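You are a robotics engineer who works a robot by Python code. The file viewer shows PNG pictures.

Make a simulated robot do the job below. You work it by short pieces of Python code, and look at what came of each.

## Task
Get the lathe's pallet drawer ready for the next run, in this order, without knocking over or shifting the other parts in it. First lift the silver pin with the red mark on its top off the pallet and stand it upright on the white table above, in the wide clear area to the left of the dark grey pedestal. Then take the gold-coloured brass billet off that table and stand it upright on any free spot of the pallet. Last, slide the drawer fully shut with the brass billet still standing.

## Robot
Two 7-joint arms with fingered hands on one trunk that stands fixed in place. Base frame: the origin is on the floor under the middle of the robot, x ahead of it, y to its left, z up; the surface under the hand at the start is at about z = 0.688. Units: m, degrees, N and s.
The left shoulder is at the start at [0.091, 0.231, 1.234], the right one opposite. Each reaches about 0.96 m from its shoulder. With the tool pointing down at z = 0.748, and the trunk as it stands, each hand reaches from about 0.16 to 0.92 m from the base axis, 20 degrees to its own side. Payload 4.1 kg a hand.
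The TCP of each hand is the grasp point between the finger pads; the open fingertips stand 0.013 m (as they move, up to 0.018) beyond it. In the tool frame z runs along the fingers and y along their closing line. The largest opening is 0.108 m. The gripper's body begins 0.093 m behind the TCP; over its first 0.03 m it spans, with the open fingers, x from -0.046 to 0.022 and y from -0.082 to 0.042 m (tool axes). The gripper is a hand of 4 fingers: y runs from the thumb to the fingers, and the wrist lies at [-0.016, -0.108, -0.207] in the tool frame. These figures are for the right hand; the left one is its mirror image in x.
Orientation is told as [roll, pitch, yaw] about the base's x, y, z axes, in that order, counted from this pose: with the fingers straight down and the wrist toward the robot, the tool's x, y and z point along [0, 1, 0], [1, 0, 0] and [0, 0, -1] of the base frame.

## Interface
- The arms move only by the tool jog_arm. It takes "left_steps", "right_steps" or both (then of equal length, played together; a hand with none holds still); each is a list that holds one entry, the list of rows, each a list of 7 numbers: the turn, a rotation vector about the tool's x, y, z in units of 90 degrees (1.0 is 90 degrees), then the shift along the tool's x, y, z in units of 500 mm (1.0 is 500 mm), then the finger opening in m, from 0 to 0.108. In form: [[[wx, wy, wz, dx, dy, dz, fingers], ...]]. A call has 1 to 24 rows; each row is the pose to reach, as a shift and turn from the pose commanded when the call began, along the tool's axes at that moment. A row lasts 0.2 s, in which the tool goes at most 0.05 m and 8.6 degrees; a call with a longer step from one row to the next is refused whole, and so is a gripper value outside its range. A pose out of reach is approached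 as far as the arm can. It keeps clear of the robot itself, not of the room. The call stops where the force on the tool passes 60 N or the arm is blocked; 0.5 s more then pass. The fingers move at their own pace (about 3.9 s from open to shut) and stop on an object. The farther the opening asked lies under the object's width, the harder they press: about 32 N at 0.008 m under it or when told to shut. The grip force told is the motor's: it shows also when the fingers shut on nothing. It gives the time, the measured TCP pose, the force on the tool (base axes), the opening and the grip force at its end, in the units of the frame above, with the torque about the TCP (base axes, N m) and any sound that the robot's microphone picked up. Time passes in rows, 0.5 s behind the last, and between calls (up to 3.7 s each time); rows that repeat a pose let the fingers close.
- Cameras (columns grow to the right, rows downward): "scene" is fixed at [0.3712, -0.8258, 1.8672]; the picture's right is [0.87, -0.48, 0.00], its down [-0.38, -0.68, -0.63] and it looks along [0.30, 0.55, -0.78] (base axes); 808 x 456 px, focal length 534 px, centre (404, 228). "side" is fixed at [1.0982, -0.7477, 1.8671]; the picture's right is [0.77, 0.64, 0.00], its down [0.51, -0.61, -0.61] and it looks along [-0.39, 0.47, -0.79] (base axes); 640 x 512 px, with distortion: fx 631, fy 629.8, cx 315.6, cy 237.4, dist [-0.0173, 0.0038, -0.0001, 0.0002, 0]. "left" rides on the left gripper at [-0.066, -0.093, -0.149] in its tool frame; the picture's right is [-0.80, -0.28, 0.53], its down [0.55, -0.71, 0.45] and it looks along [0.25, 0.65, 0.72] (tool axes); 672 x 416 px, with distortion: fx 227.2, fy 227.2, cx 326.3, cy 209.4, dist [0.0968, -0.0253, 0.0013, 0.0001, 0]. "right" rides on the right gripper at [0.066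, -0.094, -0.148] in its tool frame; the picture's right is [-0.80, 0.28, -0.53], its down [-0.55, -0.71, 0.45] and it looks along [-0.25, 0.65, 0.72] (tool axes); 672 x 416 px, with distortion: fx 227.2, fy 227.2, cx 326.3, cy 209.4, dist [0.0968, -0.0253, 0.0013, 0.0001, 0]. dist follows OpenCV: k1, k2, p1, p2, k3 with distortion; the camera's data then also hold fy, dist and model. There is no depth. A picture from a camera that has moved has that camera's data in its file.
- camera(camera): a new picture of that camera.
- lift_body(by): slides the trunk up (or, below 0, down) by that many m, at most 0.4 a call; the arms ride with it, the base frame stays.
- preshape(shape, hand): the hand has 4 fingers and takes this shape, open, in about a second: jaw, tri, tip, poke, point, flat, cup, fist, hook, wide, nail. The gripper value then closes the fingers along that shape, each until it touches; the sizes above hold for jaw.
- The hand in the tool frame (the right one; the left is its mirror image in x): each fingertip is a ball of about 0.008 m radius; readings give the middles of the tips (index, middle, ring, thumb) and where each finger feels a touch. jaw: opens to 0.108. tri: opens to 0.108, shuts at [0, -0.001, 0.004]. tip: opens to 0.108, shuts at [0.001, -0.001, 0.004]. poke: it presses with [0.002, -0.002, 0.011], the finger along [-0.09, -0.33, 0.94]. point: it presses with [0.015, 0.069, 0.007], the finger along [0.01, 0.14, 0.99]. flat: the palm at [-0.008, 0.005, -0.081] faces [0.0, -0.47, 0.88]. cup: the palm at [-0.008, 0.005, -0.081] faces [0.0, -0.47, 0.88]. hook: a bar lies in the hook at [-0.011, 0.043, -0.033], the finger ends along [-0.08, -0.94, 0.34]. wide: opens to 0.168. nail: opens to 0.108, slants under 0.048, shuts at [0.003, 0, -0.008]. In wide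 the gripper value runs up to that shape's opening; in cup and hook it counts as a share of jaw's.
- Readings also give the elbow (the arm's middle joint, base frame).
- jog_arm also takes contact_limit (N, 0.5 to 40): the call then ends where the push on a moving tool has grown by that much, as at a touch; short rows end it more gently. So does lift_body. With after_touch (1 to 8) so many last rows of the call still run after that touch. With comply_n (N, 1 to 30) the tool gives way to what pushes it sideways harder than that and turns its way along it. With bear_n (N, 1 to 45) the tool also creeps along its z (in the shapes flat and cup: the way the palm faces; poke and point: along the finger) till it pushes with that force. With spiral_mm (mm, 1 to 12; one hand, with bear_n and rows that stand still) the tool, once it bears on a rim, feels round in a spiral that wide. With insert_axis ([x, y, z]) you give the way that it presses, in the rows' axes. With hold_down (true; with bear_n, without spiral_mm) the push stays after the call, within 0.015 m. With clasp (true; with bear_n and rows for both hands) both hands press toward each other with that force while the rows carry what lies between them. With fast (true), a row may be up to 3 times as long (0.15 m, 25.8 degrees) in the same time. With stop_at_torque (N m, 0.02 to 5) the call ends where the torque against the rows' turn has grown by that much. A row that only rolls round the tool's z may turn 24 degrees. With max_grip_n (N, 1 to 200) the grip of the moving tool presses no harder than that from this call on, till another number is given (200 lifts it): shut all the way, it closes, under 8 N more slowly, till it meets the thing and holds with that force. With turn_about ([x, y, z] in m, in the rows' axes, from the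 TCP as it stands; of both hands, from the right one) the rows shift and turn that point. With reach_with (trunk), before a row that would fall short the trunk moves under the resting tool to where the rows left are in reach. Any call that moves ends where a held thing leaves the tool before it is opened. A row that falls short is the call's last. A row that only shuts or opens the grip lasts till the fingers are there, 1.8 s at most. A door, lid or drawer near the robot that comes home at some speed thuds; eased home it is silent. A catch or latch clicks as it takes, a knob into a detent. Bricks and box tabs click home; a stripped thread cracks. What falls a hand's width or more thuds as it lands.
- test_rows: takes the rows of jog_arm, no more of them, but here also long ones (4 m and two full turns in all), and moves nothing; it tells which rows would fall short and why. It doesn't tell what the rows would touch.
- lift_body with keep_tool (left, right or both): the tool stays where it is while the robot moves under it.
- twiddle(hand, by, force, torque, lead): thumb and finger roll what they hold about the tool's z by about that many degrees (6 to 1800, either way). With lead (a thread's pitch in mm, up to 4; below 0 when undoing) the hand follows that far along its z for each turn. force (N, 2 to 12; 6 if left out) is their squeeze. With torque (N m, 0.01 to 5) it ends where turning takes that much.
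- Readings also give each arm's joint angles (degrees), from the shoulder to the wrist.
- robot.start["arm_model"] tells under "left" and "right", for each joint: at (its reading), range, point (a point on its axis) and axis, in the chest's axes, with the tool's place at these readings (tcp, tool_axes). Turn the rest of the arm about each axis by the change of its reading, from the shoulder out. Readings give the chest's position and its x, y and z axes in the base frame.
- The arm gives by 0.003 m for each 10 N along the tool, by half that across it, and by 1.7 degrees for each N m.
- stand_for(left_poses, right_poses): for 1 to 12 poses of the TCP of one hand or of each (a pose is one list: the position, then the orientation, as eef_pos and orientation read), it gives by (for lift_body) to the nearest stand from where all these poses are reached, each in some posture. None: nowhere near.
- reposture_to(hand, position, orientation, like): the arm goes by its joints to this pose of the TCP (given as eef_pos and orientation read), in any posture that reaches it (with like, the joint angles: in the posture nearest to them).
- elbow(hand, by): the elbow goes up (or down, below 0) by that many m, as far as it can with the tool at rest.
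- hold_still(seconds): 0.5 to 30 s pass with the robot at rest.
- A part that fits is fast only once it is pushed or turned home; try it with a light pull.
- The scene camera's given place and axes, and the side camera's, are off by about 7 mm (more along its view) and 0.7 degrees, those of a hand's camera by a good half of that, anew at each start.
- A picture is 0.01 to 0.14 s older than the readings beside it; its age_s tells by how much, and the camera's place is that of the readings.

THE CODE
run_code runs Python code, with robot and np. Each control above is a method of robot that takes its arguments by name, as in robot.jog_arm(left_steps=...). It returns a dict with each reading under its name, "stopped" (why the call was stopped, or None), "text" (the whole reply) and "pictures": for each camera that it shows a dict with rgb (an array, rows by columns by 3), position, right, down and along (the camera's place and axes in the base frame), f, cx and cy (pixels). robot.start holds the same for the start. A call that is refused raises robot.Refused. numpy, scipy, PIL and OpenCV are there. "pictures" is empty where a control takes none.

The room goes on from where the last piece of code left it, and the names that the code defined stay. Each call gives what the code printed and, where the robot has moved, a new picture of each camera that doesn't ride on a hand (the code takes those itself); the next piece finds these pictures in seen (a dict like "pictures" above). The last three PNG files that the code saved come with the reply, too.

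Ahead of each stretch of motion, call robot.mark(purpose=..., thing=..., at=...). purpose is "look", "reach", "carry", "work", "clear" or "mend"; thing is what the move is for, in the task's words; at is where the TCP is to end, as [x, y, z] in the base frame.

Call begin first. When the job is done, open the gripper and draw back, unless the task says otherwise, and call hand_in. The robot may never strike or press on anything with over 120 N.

Request:
begin()

```text
The code runs in /workdir/runs/start0.
time_s: 0.0
left_eef_pos: [0.6916, 0.0537, 1.207]
left_orientation: [0.0, 0.0, 0.0]
left_wrist_force: [0.4, -1.0, 0.3]
left_wrist_torque: [0.01, 0.01, 0.01]
left_grip_width: 0.1078
left_grasp_force: 0.0
left_shape: jaw
left_fingertips: [[-0.009, 0.0608, 0.0042], [0.0103, 0.061, 0.0049], [0.0279, 0.0626, -0.0007], [0.0071, -0.0611, 0.0021]]
left_joint angles: [105.7, 49.6, -79.8, 104.0, 75.8, -79.5, 79.9]
left_elbow: [0.4176, 0.3735, 1.3802]
right_eef_pos: [0.4939, -0.4597, 1.1799]
right_orientation: [0.1, 0.1, 0.1]
right_wrist_force: [0.1, -0.2, 0.1]
right_wrist_torque: [-0.01, 0.02, 0.0]
right_grip_width: 0.1078
right_grasp_force: 0.1
right_shape: jaw
right_fingertips: [[0.0086, 0.0613, 0.0043], [-0.01, 0.0621, 0.0041], [-0.0273, 0.0614, -0.0001], [-0.0071, -0.0606, 0.0022]]
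right_joint angles: [4.9, 92.5, 23.8, 129.1, 85.5, -82.5, 41.8]
right_elbow: [0.1067, -0.6209, 1.2399]
trunk travel left (down, up): [-0.714, 0.226]
chest position: [0.0038, -0.0025, 1.2068]
chest axes: [[1.0, -0.0002, -0.0035], [0.0002, 1.0, 0.0015], [0.0035, -0.0015, 1.0]]
at 0 s; pictures: scene, side
```

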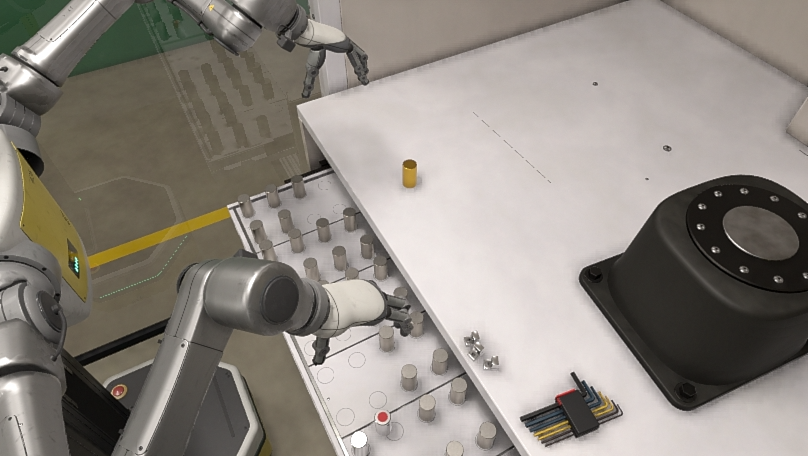

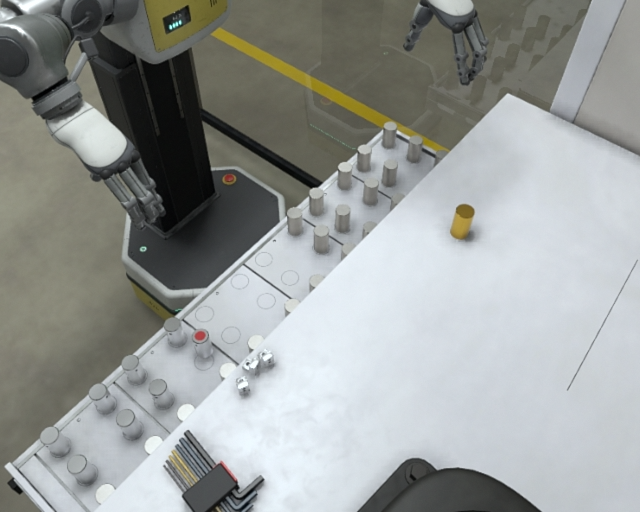

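```python
import numpy as np, cv2
from PIL import Image
print(robot.start.keys())
print(robot.start['arm_model'])
P={}
for c in ['scene','side','left','right']:
    r=robot.camera(camera=c)
    P[c]=r['pictures'][c]
    print(c,{k:v for k,v in P[c].items() if k!='rgb'})
def save(img,name,s=2,box=None):
    if box: img=img[box[1]:box[3],box[0]:box[2]]
    Image.fromarray(cv2.resize(np.ascontiguousarray(img).astype(np.uint8),None,fx=s,fy=s,interpolation=cv2.INTER_CUBIC)).save(name)
save(P['scene']['rgb'],'scene.png');save(P['left']['rgb'],'left.png');save(P['right']['rgb'],'right.png')
```

```text
dict_keys(['stopped', 'text', 'time_s', 'left_eef_pos', 'left_orientation', 'left_wrist_force', 'left_wrist_torque', 'left_grip_width', 'left_grasp_force', 'left_shape', 'left_fingertips', 'left_joint angles', 'left_elbow', 'right_eef_pos', 'right_orientation', 'right_wrist_force', 'right_wrist_torque', 'right_grip_width', 'right_grasp_force', 'right_shape', 'right_fingertips', 'right_joint angles', 'right_elbow', 'trunk travel left (down, up)', 'chest position', 'chest axes', 'pictures', 'arm_model'])
{'left': {'at': [105.71, 49.55, -79.84, 104.03, 75.77, -79.51, 79.87], 'range': [[-66.0, 170.0], [-23.0, 147.0], [-147.0, 147.0], [2.0, 144.0], [-164.0, 164.0], [-115.0, 115.0], [-172.0, 172.0]], 'point': [[0.0657, 0.1675, 0.0003], [0.0866, 0.233, 0.0267], [0.1798, 0.284, 0.0702], [0.4119, 0.3752, 0.1735], [0.4665, 0.2798, 0.1815], [0.5733, 0.0741, 0.212], [0.6067, 0.074, 0.1682]], 'axis': [[0.001, -0.9558, -0.294], [-0.2741, -0.2831, 0.9191], [-0.8117, -0.4444, -0.3789], [0.3607, 0.1287, -0.9237], [-0.2488, 0.9678, 0.0377], [-0.7826, -0.1779, -0.5966], [-0.6065, 0.0013, 0.7951]], 'slides': [False, False, False, False, False, False, False], 'tcp': [0.6828, 0.0575, 0.0057], 'tool_axes':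 [[-0.0009, 1.0, -0.0023], [1.0, 0.0009, 0.0058], [0.0058, -0.0023, -1.0]]}, 'right': {'at': [4.91, 92.48, 23.79, 129.14, 85.46, -82.52, 41.85], 'range': [[-66.0, 170.0], [-23.0, 147.0], [-147.0, 147.0], [2.0, 144.0], [-164.0, 164.0], [-115.0, 115.0], [-172.0, 172.0]], 'point': [[0.0657, -0.1638, 0.0008], [0.0676, -0.2374, 0.001], [0.0701, -0.3521, 0.0062], [0.1035, -0.6185, 0.0336], [0.1919, -0.5721, 0.0805], [0.376, -0.472, 0.184], [0.4093, -0.4721, 0.1403]], 'axis': [[-0.0011, -0.9549, 0.297], [-0.996, -0.0254, -0.0853], [0.0216, -0.9987, 0.0457], [-0.4808, 0.0297, 0.8763], [0.6663, 0.6621, 0.3431], [0.5302, -0.7441, 0.4065], [0.6067, -0.002, -0.7949]], 'slides': [False, False, False, False, False, False, False], 'tcp': [0.4855, -0.4563, -0.0223], 'tool_axes': [[0.0003, 1.0, -0.0023], [1.0, -0.0002, 0.0061], [0.0061, -0.0023, -1.0]]}}
scene {'position': array([ 0.3712, -0.8258,  1.8672]), 'right': array([ 0.8749, -0.4844,  0.    ]), 'down': array([-0.3776, -0.682 , -0.6264]), 'along': array([ 0.3034,  0.548 , -0.7795]), 'f': 534.0, 'cx': 404.0, 'cy': 228.0, 'age_s': 0.023}
side {'position': array([ 1.0982, -0.7477,  1.8671]), 'right': array([0.7712, 0.6366, 0.    ]), 'down': array([ 0.5056, -0.6125, -0.6076]), 'along': array([-0.3868,  0.4686, -0.7943]), 'f': 631.0, 'cx': 315.6, 'cy': 237.4, 'fy': 629.8, 'dist': array([-0.0173,  0.0038, -0.0001,  0.0002,  0.    ]), 'model': 'radial', 'age_s': 0.024}
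left {'position': array([ 0.5994, -0.0136,  1.3566]), 'right': array([-0.2826, -0.7977, -0.5328]), 'down': array([-0.7073,  0.5485, -0.446 ]), 'along': array([ 0.6479,  0.2509, -0.7192]), 'f': 227.2, 'cx': 326.3, 'cy': 209.4, 'fy': 227.2, 'dist': array([ 0.0968, -0.0253,  0.0013,  0.0001,  0.    ]), 'model': 'radial', 'age_s': 0.045}
right {'position': array([ 0.4008, -0.3923,  1.3284]), 'right': array([ 0.2834, -0.7981,  0.5317]), 'down': array([-0.7053, -0.5492, -0.4484]), 'along': array([ 0.6498, -0.2479, -0.7185]), 'f': 227.2, 'cx': 326.3, 'cy': 209.4, 'fy': 227.2, 'dist': array([ 0.0968, -0.0253,  0.0013,  0.0001,  0.    ]), 'model': 'radial', 'age_s': 0.029}
at 0 s; pictures: scene.png, left.png, right.png
```

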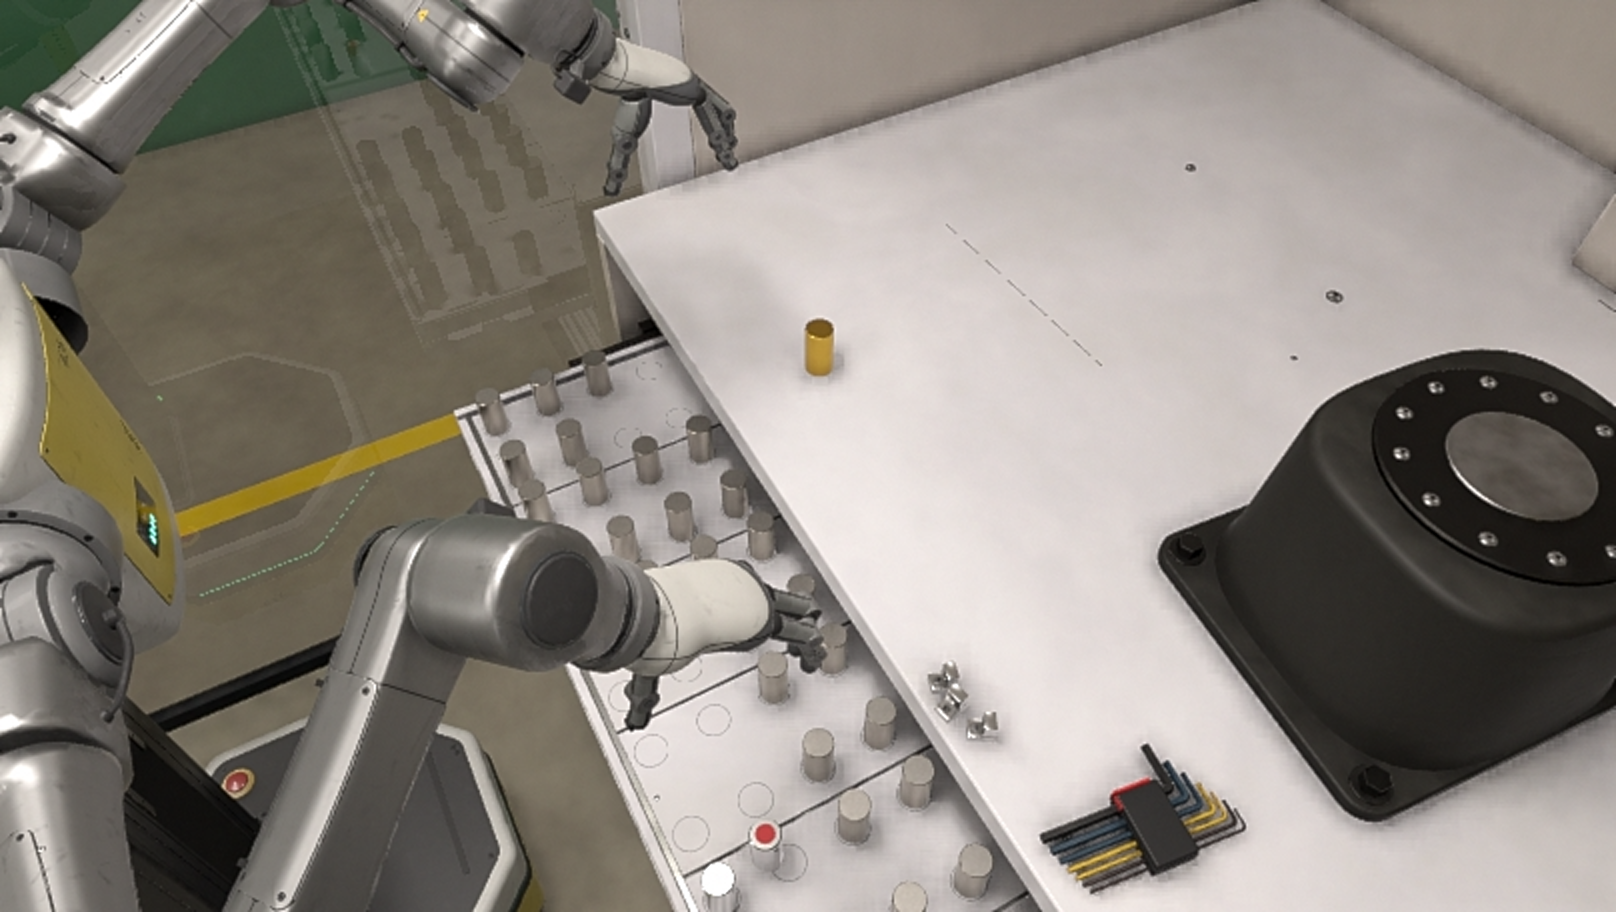

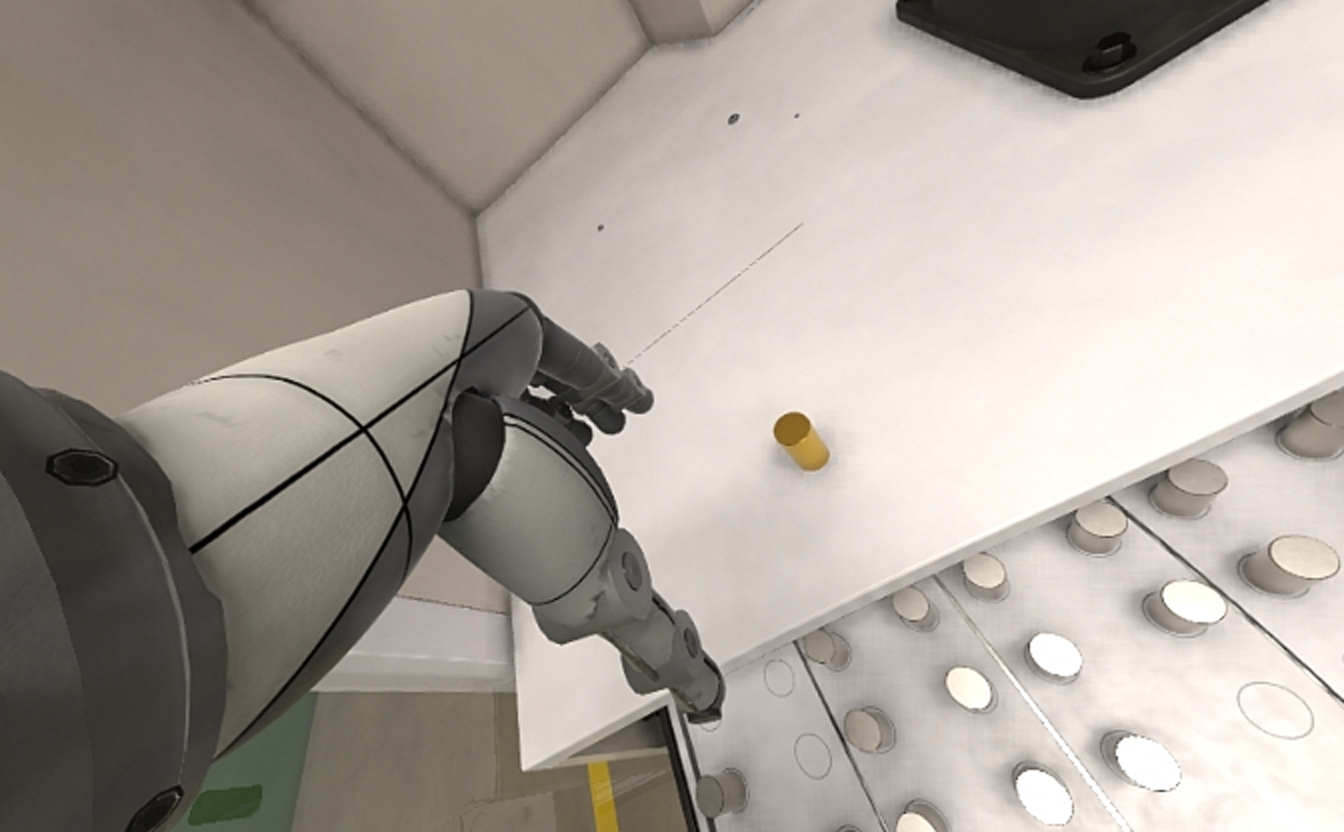

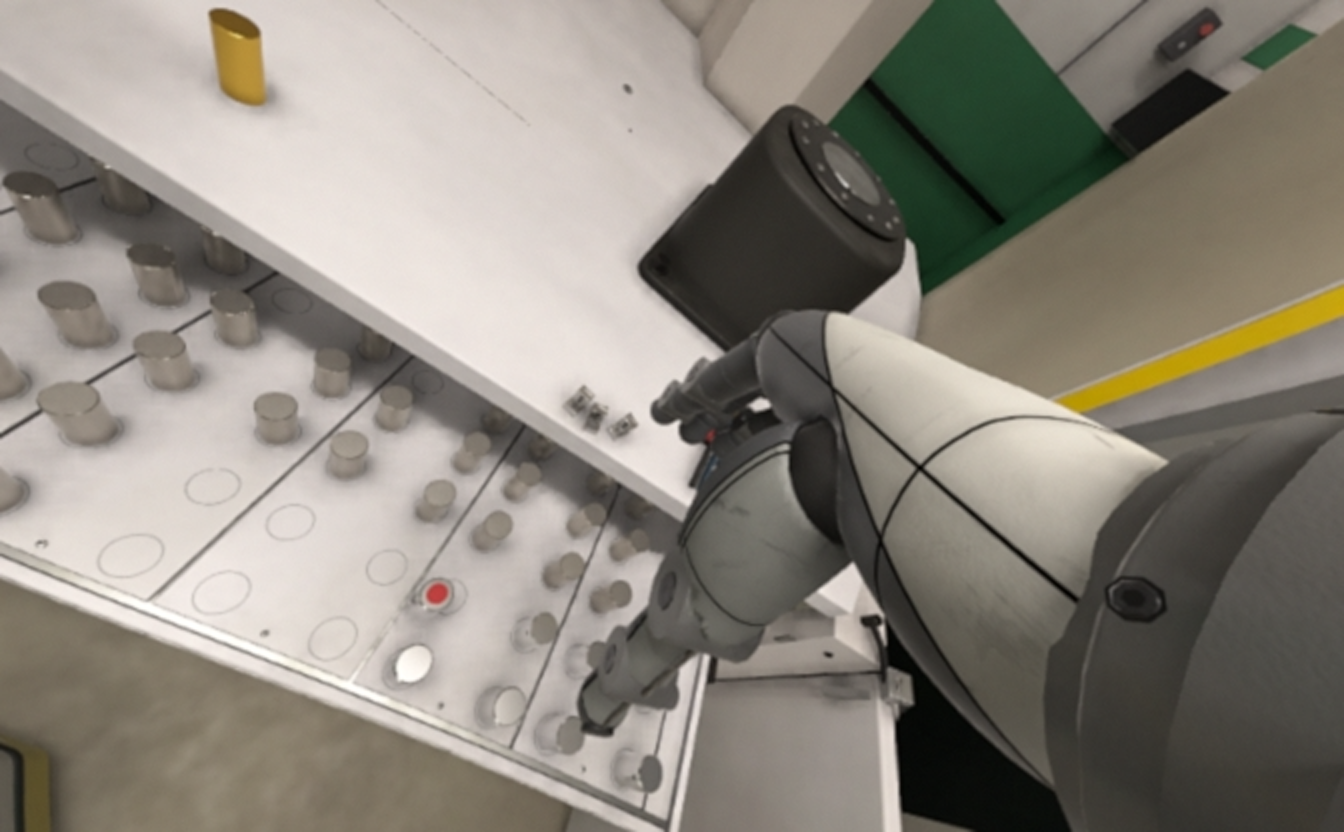

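```python
def grid(img,box,s,step=10):
    x0,y0,x1,y1=box
    im=cv2.resize(np.ascontiguousarray(img[y0:y1,x0:x1]).astype(np.uint8),None,fx=s,fy=s,interpolation=cv2.INTER_CUBIC)
    for x in range((x0+step-1)//step*step,x1,step):
        X=int((x-x0+.5)*s); cv2.line(im,(X,0),(X,8),(0,0,255),1); cv2.putText(im,str(x),(X-12,20),0,.4,(0,0,255),1)
        for y in range((y0+step-1)//step*step,y1,step):
            cv2.circle(im,(X,int((y-y0+.5)*s)),1,(0,0,255),-1)
    for y in range((y0+step-1)//step*step,y1,step):
        Y=int((y-y0+.5)*s); cv2.putText(im,str(y),(0,Y+4),0,.4,(0,0,255),1)
    return im
def crops(lst,name,h=25,s=10,cols=3):
    ims=[]
    for p,(u,v) in lst:
        img=np.pad(p['rgb'],((0,200),(0,200),(0,0)))
        x0=max(0,int(u-h));y0=max(0,int(v-h))
        ims.append(grid(img,(x0,y0,x0+2*h,y0+2*h),s))
    while len(ims)%cols: ims.append(ims[0]*0)
    Image.fromarray(np.vstack([np.hstack(ims[i:i+cols]) for i in range(0,len(ims),cols)])).save(name)
crops([(P['scene'],(383,424)),(P['side'],(202,345)),(P['right'],(218,298)),(P['scene'],(409,174)),(P['side'],(462,221)),(P['left'],(400,220))],'a.png')
save(P['side']['rgb'],'side.png',2.5)
crops([(P['right'],(118,28))],'b.png',h=35,cols=1)
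```

```text
at 0 s; pictures: a.png, side.png, b.png
```

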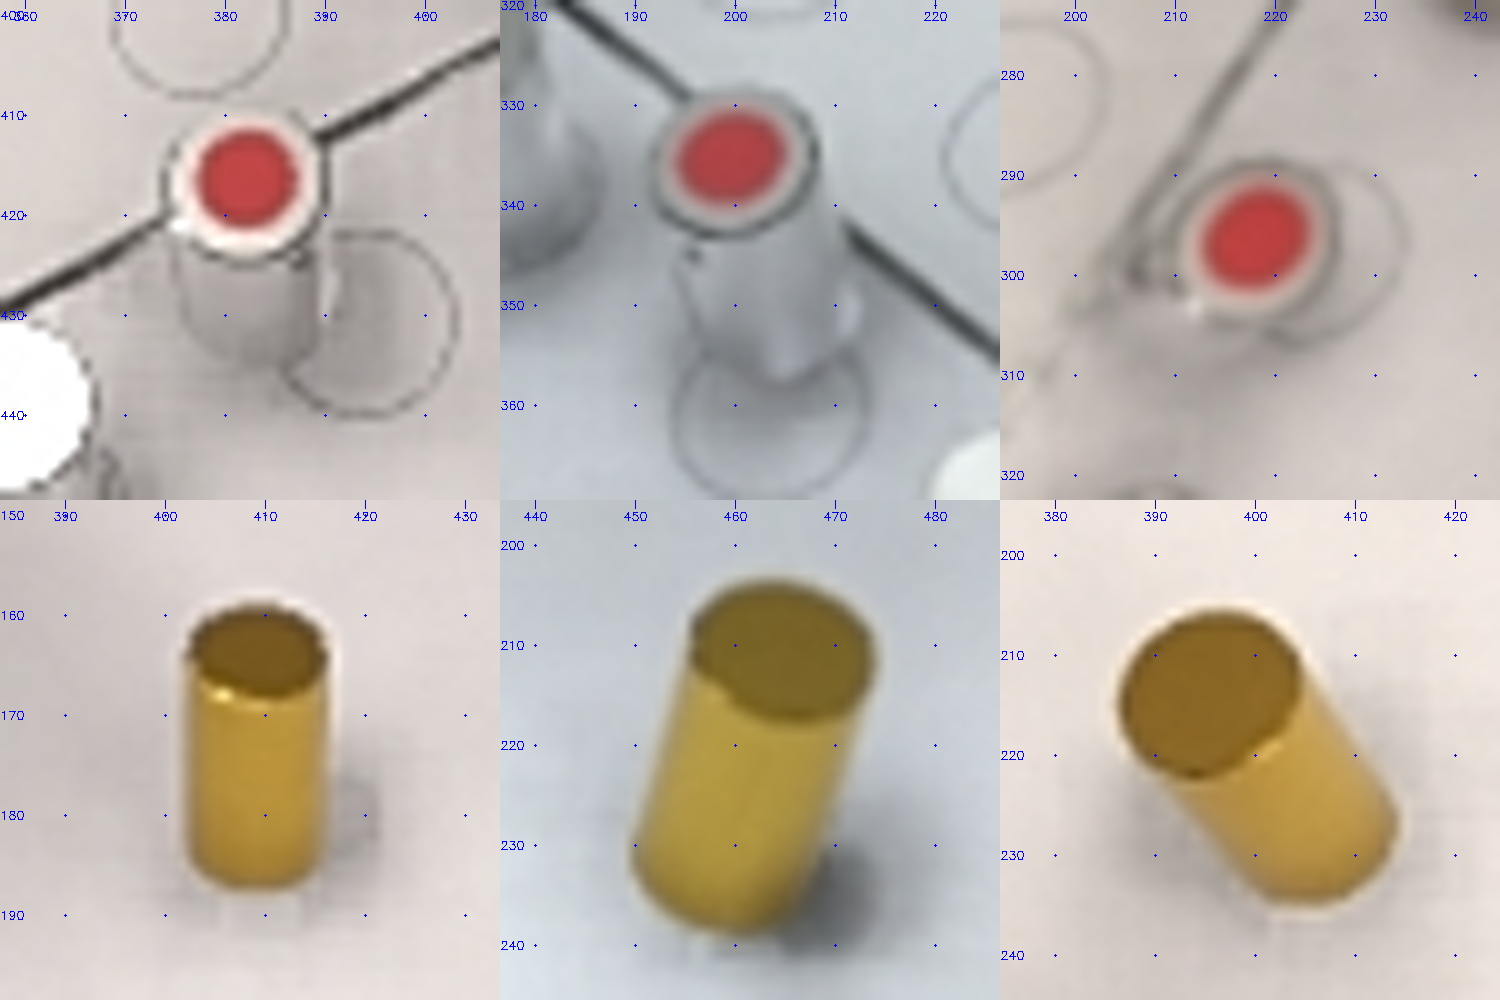

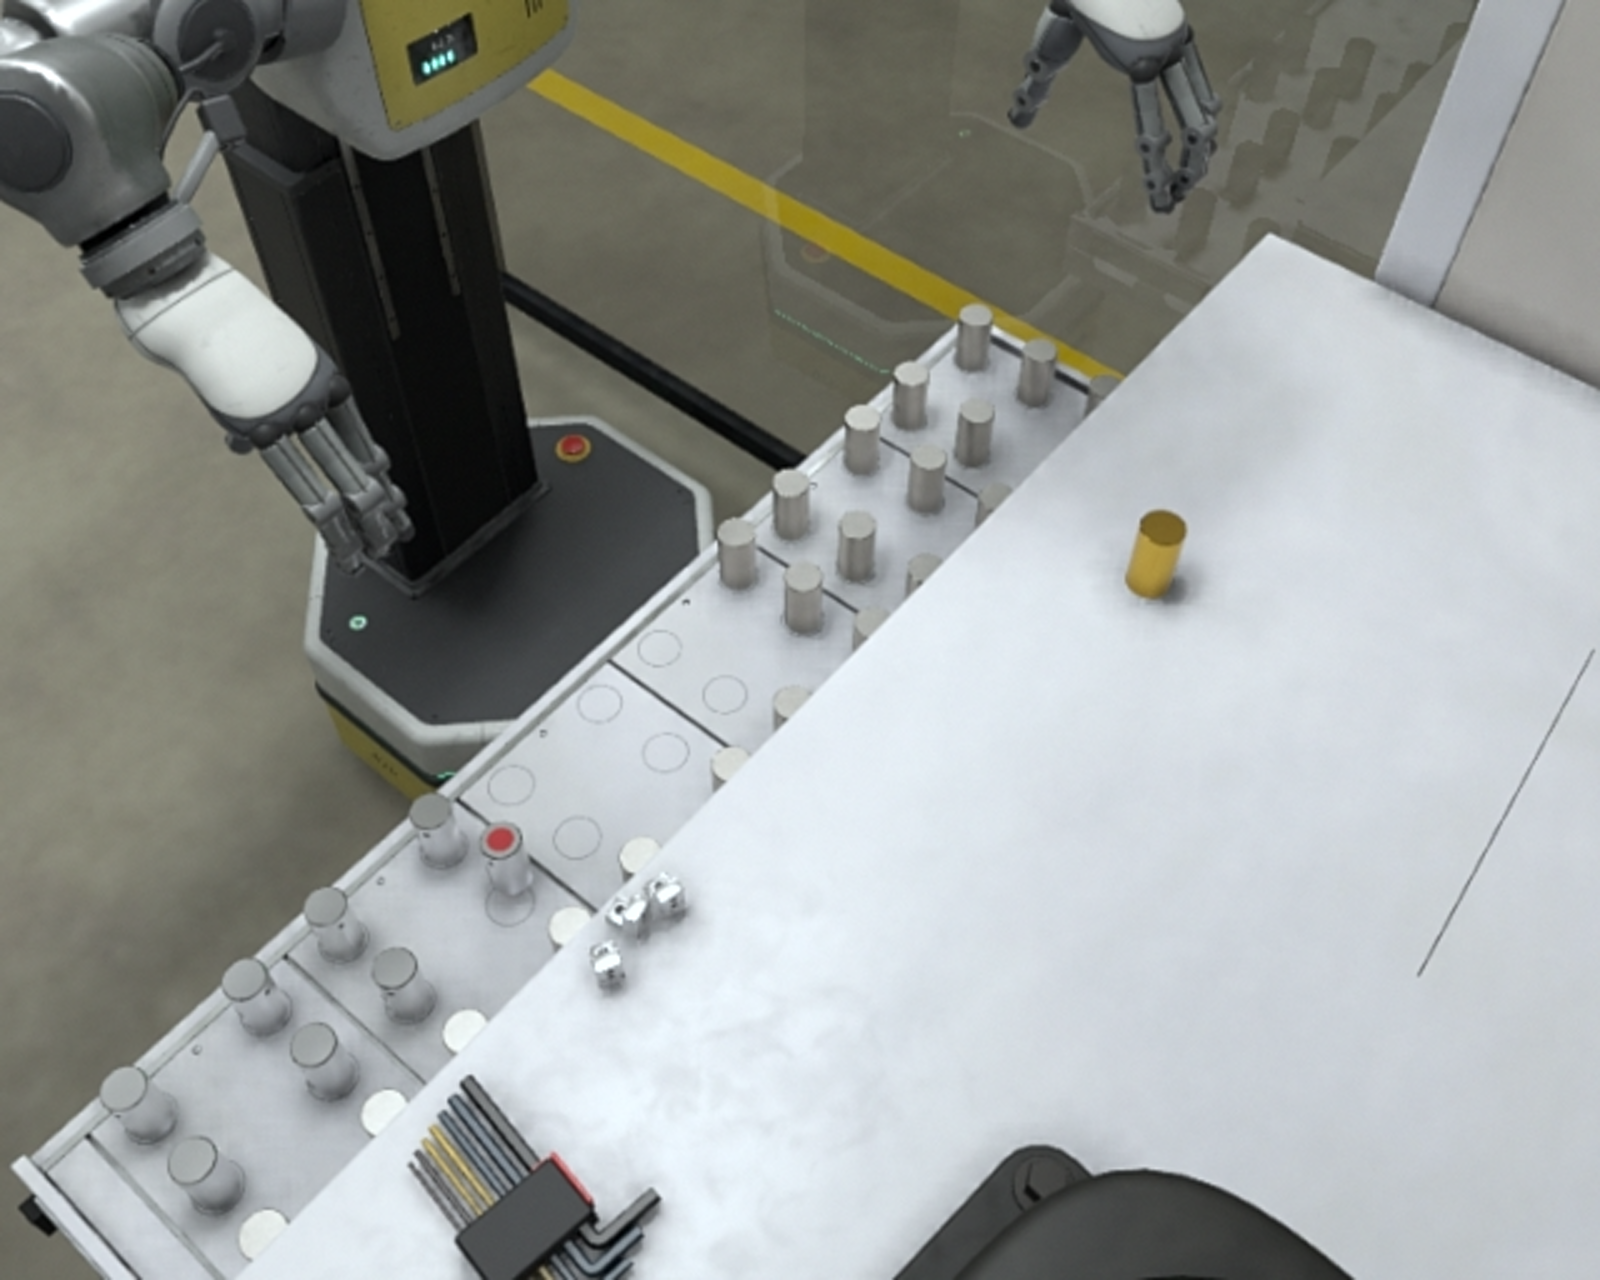

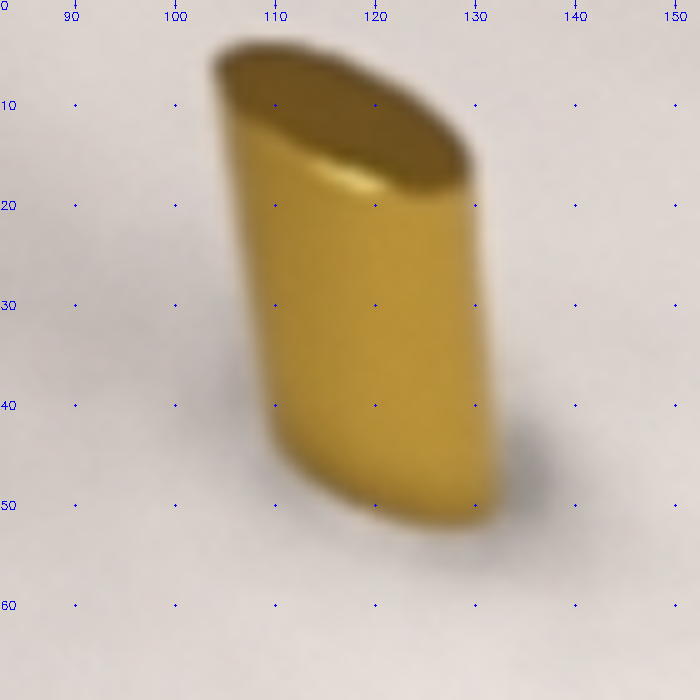

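```python
from scipy.spatial.transform import Rotation as Rot
from scipy.optimize import least_squares
def KD(p):
    K=np.array([[p['f'],0,p['cx']],[0,p.get('fy',p['f']),p['cy']],[0,0,1.]]); D=np.array(p.get('dist',np.zeros(5)),float); return K,D
def RR(p): return np.array([p['right'],p['down'],p['along']],float)
def ray(p,uv):
    K,D=KD(p)
    n=cv2.undistortPointsIter(np.array([[uv]],float),K,D,None,None,(3,100,1e-9))[0,0]
    d=RR(p).T@np.array([n[0],n[1],1]); return np.array(p['position'],float),d/np.linalg.norm(d)
def proj(p,X):
    K,D=KD(p); Xc=(np.atleast_2d(X)-p['position'])@RR(p).T
    return cv2.projectPoints(Xc,np.zeros(3),np.zeros(3),K,D)[0][:,0].squeeze()
def onz(p,uv,z):
    o,d=ray(p,uv); return o+d*(z-o[2])/d[2]
def tri(obs):
    A=np.zeros((3,3));b=np.zeros(3)
    for p,uv in obs:
        o,d=ray(p,uv);M=np.eye(3)-np.outer(d,d);A+=M;b+=M@o
    X=np.linalg.solve(A,b)
    return X,[np.round(proj(p,X)-uv,1) for p,uv in obs]
np.set_printoptions(precision=4,suppress=True)
obs={
'pin':{'scene':(382.1,416.3),'side':(199.6,335.3),'right':(218,296.3)},
'bil':{'scene':(409.3,163.5),'side':(464.7,210.6),'left':(395.5,213.9),'right':(116.8,11.3)},
'c1':{'scene':(378,399.5),'side':(230.5,334.7),'right':(193.5,283)},
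'c2':{'scene':(345.3,416.3),'side':(204.2,313.6),'right':(166,319)},
'c3':{'scene':(356.5,359.7),'side':(265.8,300.3),'right':(145,260.8)},
'c4':{'scene':(325.3,375),'side':(239.5,281.2),'right':(110.5,296)},
'c5':{'side':(289.6,277.3),'right':(106,243),'left':(637.5,354.7)},
'tcorner':{'scene':(297,105.5),'side':(508,93.3),'left':(261,384.5)},
'lineend':{'scene':(550.5,182.5),'side':(567.4,389.6),'left':(401.5,111.3),'right':(264.5,62.5)},
'h1':{'scene':(667,148),'left':(366.5,59.2),'right':(313.5,44)},
'h2':{'scene':(646.7,178.7),'left':(398.2,57.6),'right':(315,65)},
'h3':{'scene':(595,83.5),'left':(300,113.7)},
}
for k,o in obs.items():
    print(k,*tri([(P[c],uv) for c,uv in o.items()]))
```

```text
pin [ 0.5291 -0.4374  0.7362] [array([-1.4, -8.8]), array([-4.3,  6.3]), array([-1.1,  3.4])]
bil [ 0.8361 -0.0052  0.9665] [array([-1.5, -6.1]), array([-2.6,  5.1]), array([1.4, 1.4]), array([1.5, 1.9])]
c1 [ 0.547  -0.3771  0.6731] [array([-1.6, -8.5]), array([-4.2,  6.3]), array([-1.,  3.])]
c2 [ 0.4653 -0.3754  0.6698] [array([-1.3, -8.3]), array([-4.1,  6.2]), array([-1.7,  3.5])]
c3 [ 0.5469 -0.2653  0.6725] [array([-1.2, -7.8]), array([-3.8,  5.9]), array([-1.3,  3. ])]
c4 [ 0.4659 -0.264   0.6692] [array([-0.9, -7.6]), array([-3.6,  5.7]), array([-2.2,  3.6])]
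c5 [ 0.5517 -0.1848  0.6929] [array([-2.3,  1.4]), array([-1.1, -2.3]), array([-0.7,  0.6])]
tcorner [0.7051 0.4324 0.8896] [array([-2.1, -5.4]), array([-1.9,  5.1]), array([2., 0.])]
lineend [ 1.1473 -0.1713  0.9003] [array([-3.1, -7.5]), array([-2. ,  7.4]), array([2.2, 0.3]), array([0.4, 1.5])]
h1 [ 1.5133 -0.2225  0.8935] [array([-0.1, -6.6]), array([1.6, 0.8]), array([0.6, 3.3])]
h2 [ 1.3814 -0.2818  0.8927] [array([ 0.1, -6.3]), array([1.6, 1. ]), array([0.7, 3.2])]
h3 [1.5479 0.0925 0.8826] [array([ 0.8, -4.4]), array([2.8, 1.5])]
at 0 s; pictures: none, as the robot has not moved
```

```python
Image.fromarray(grid(P['scene']['rgb'],(215,150,465,456),5,20)).save('a.png')
Image.fromarray(grid(P['side']['rgb'],(140,100,460,400),5,20)).save('b.png')
Image.fromarray(grid(P['right']['rgb'],(0,60,380,416),4,20)).save('c.png')
```

```text
at 0 s; pictures: a.png, b.png, c.png
```

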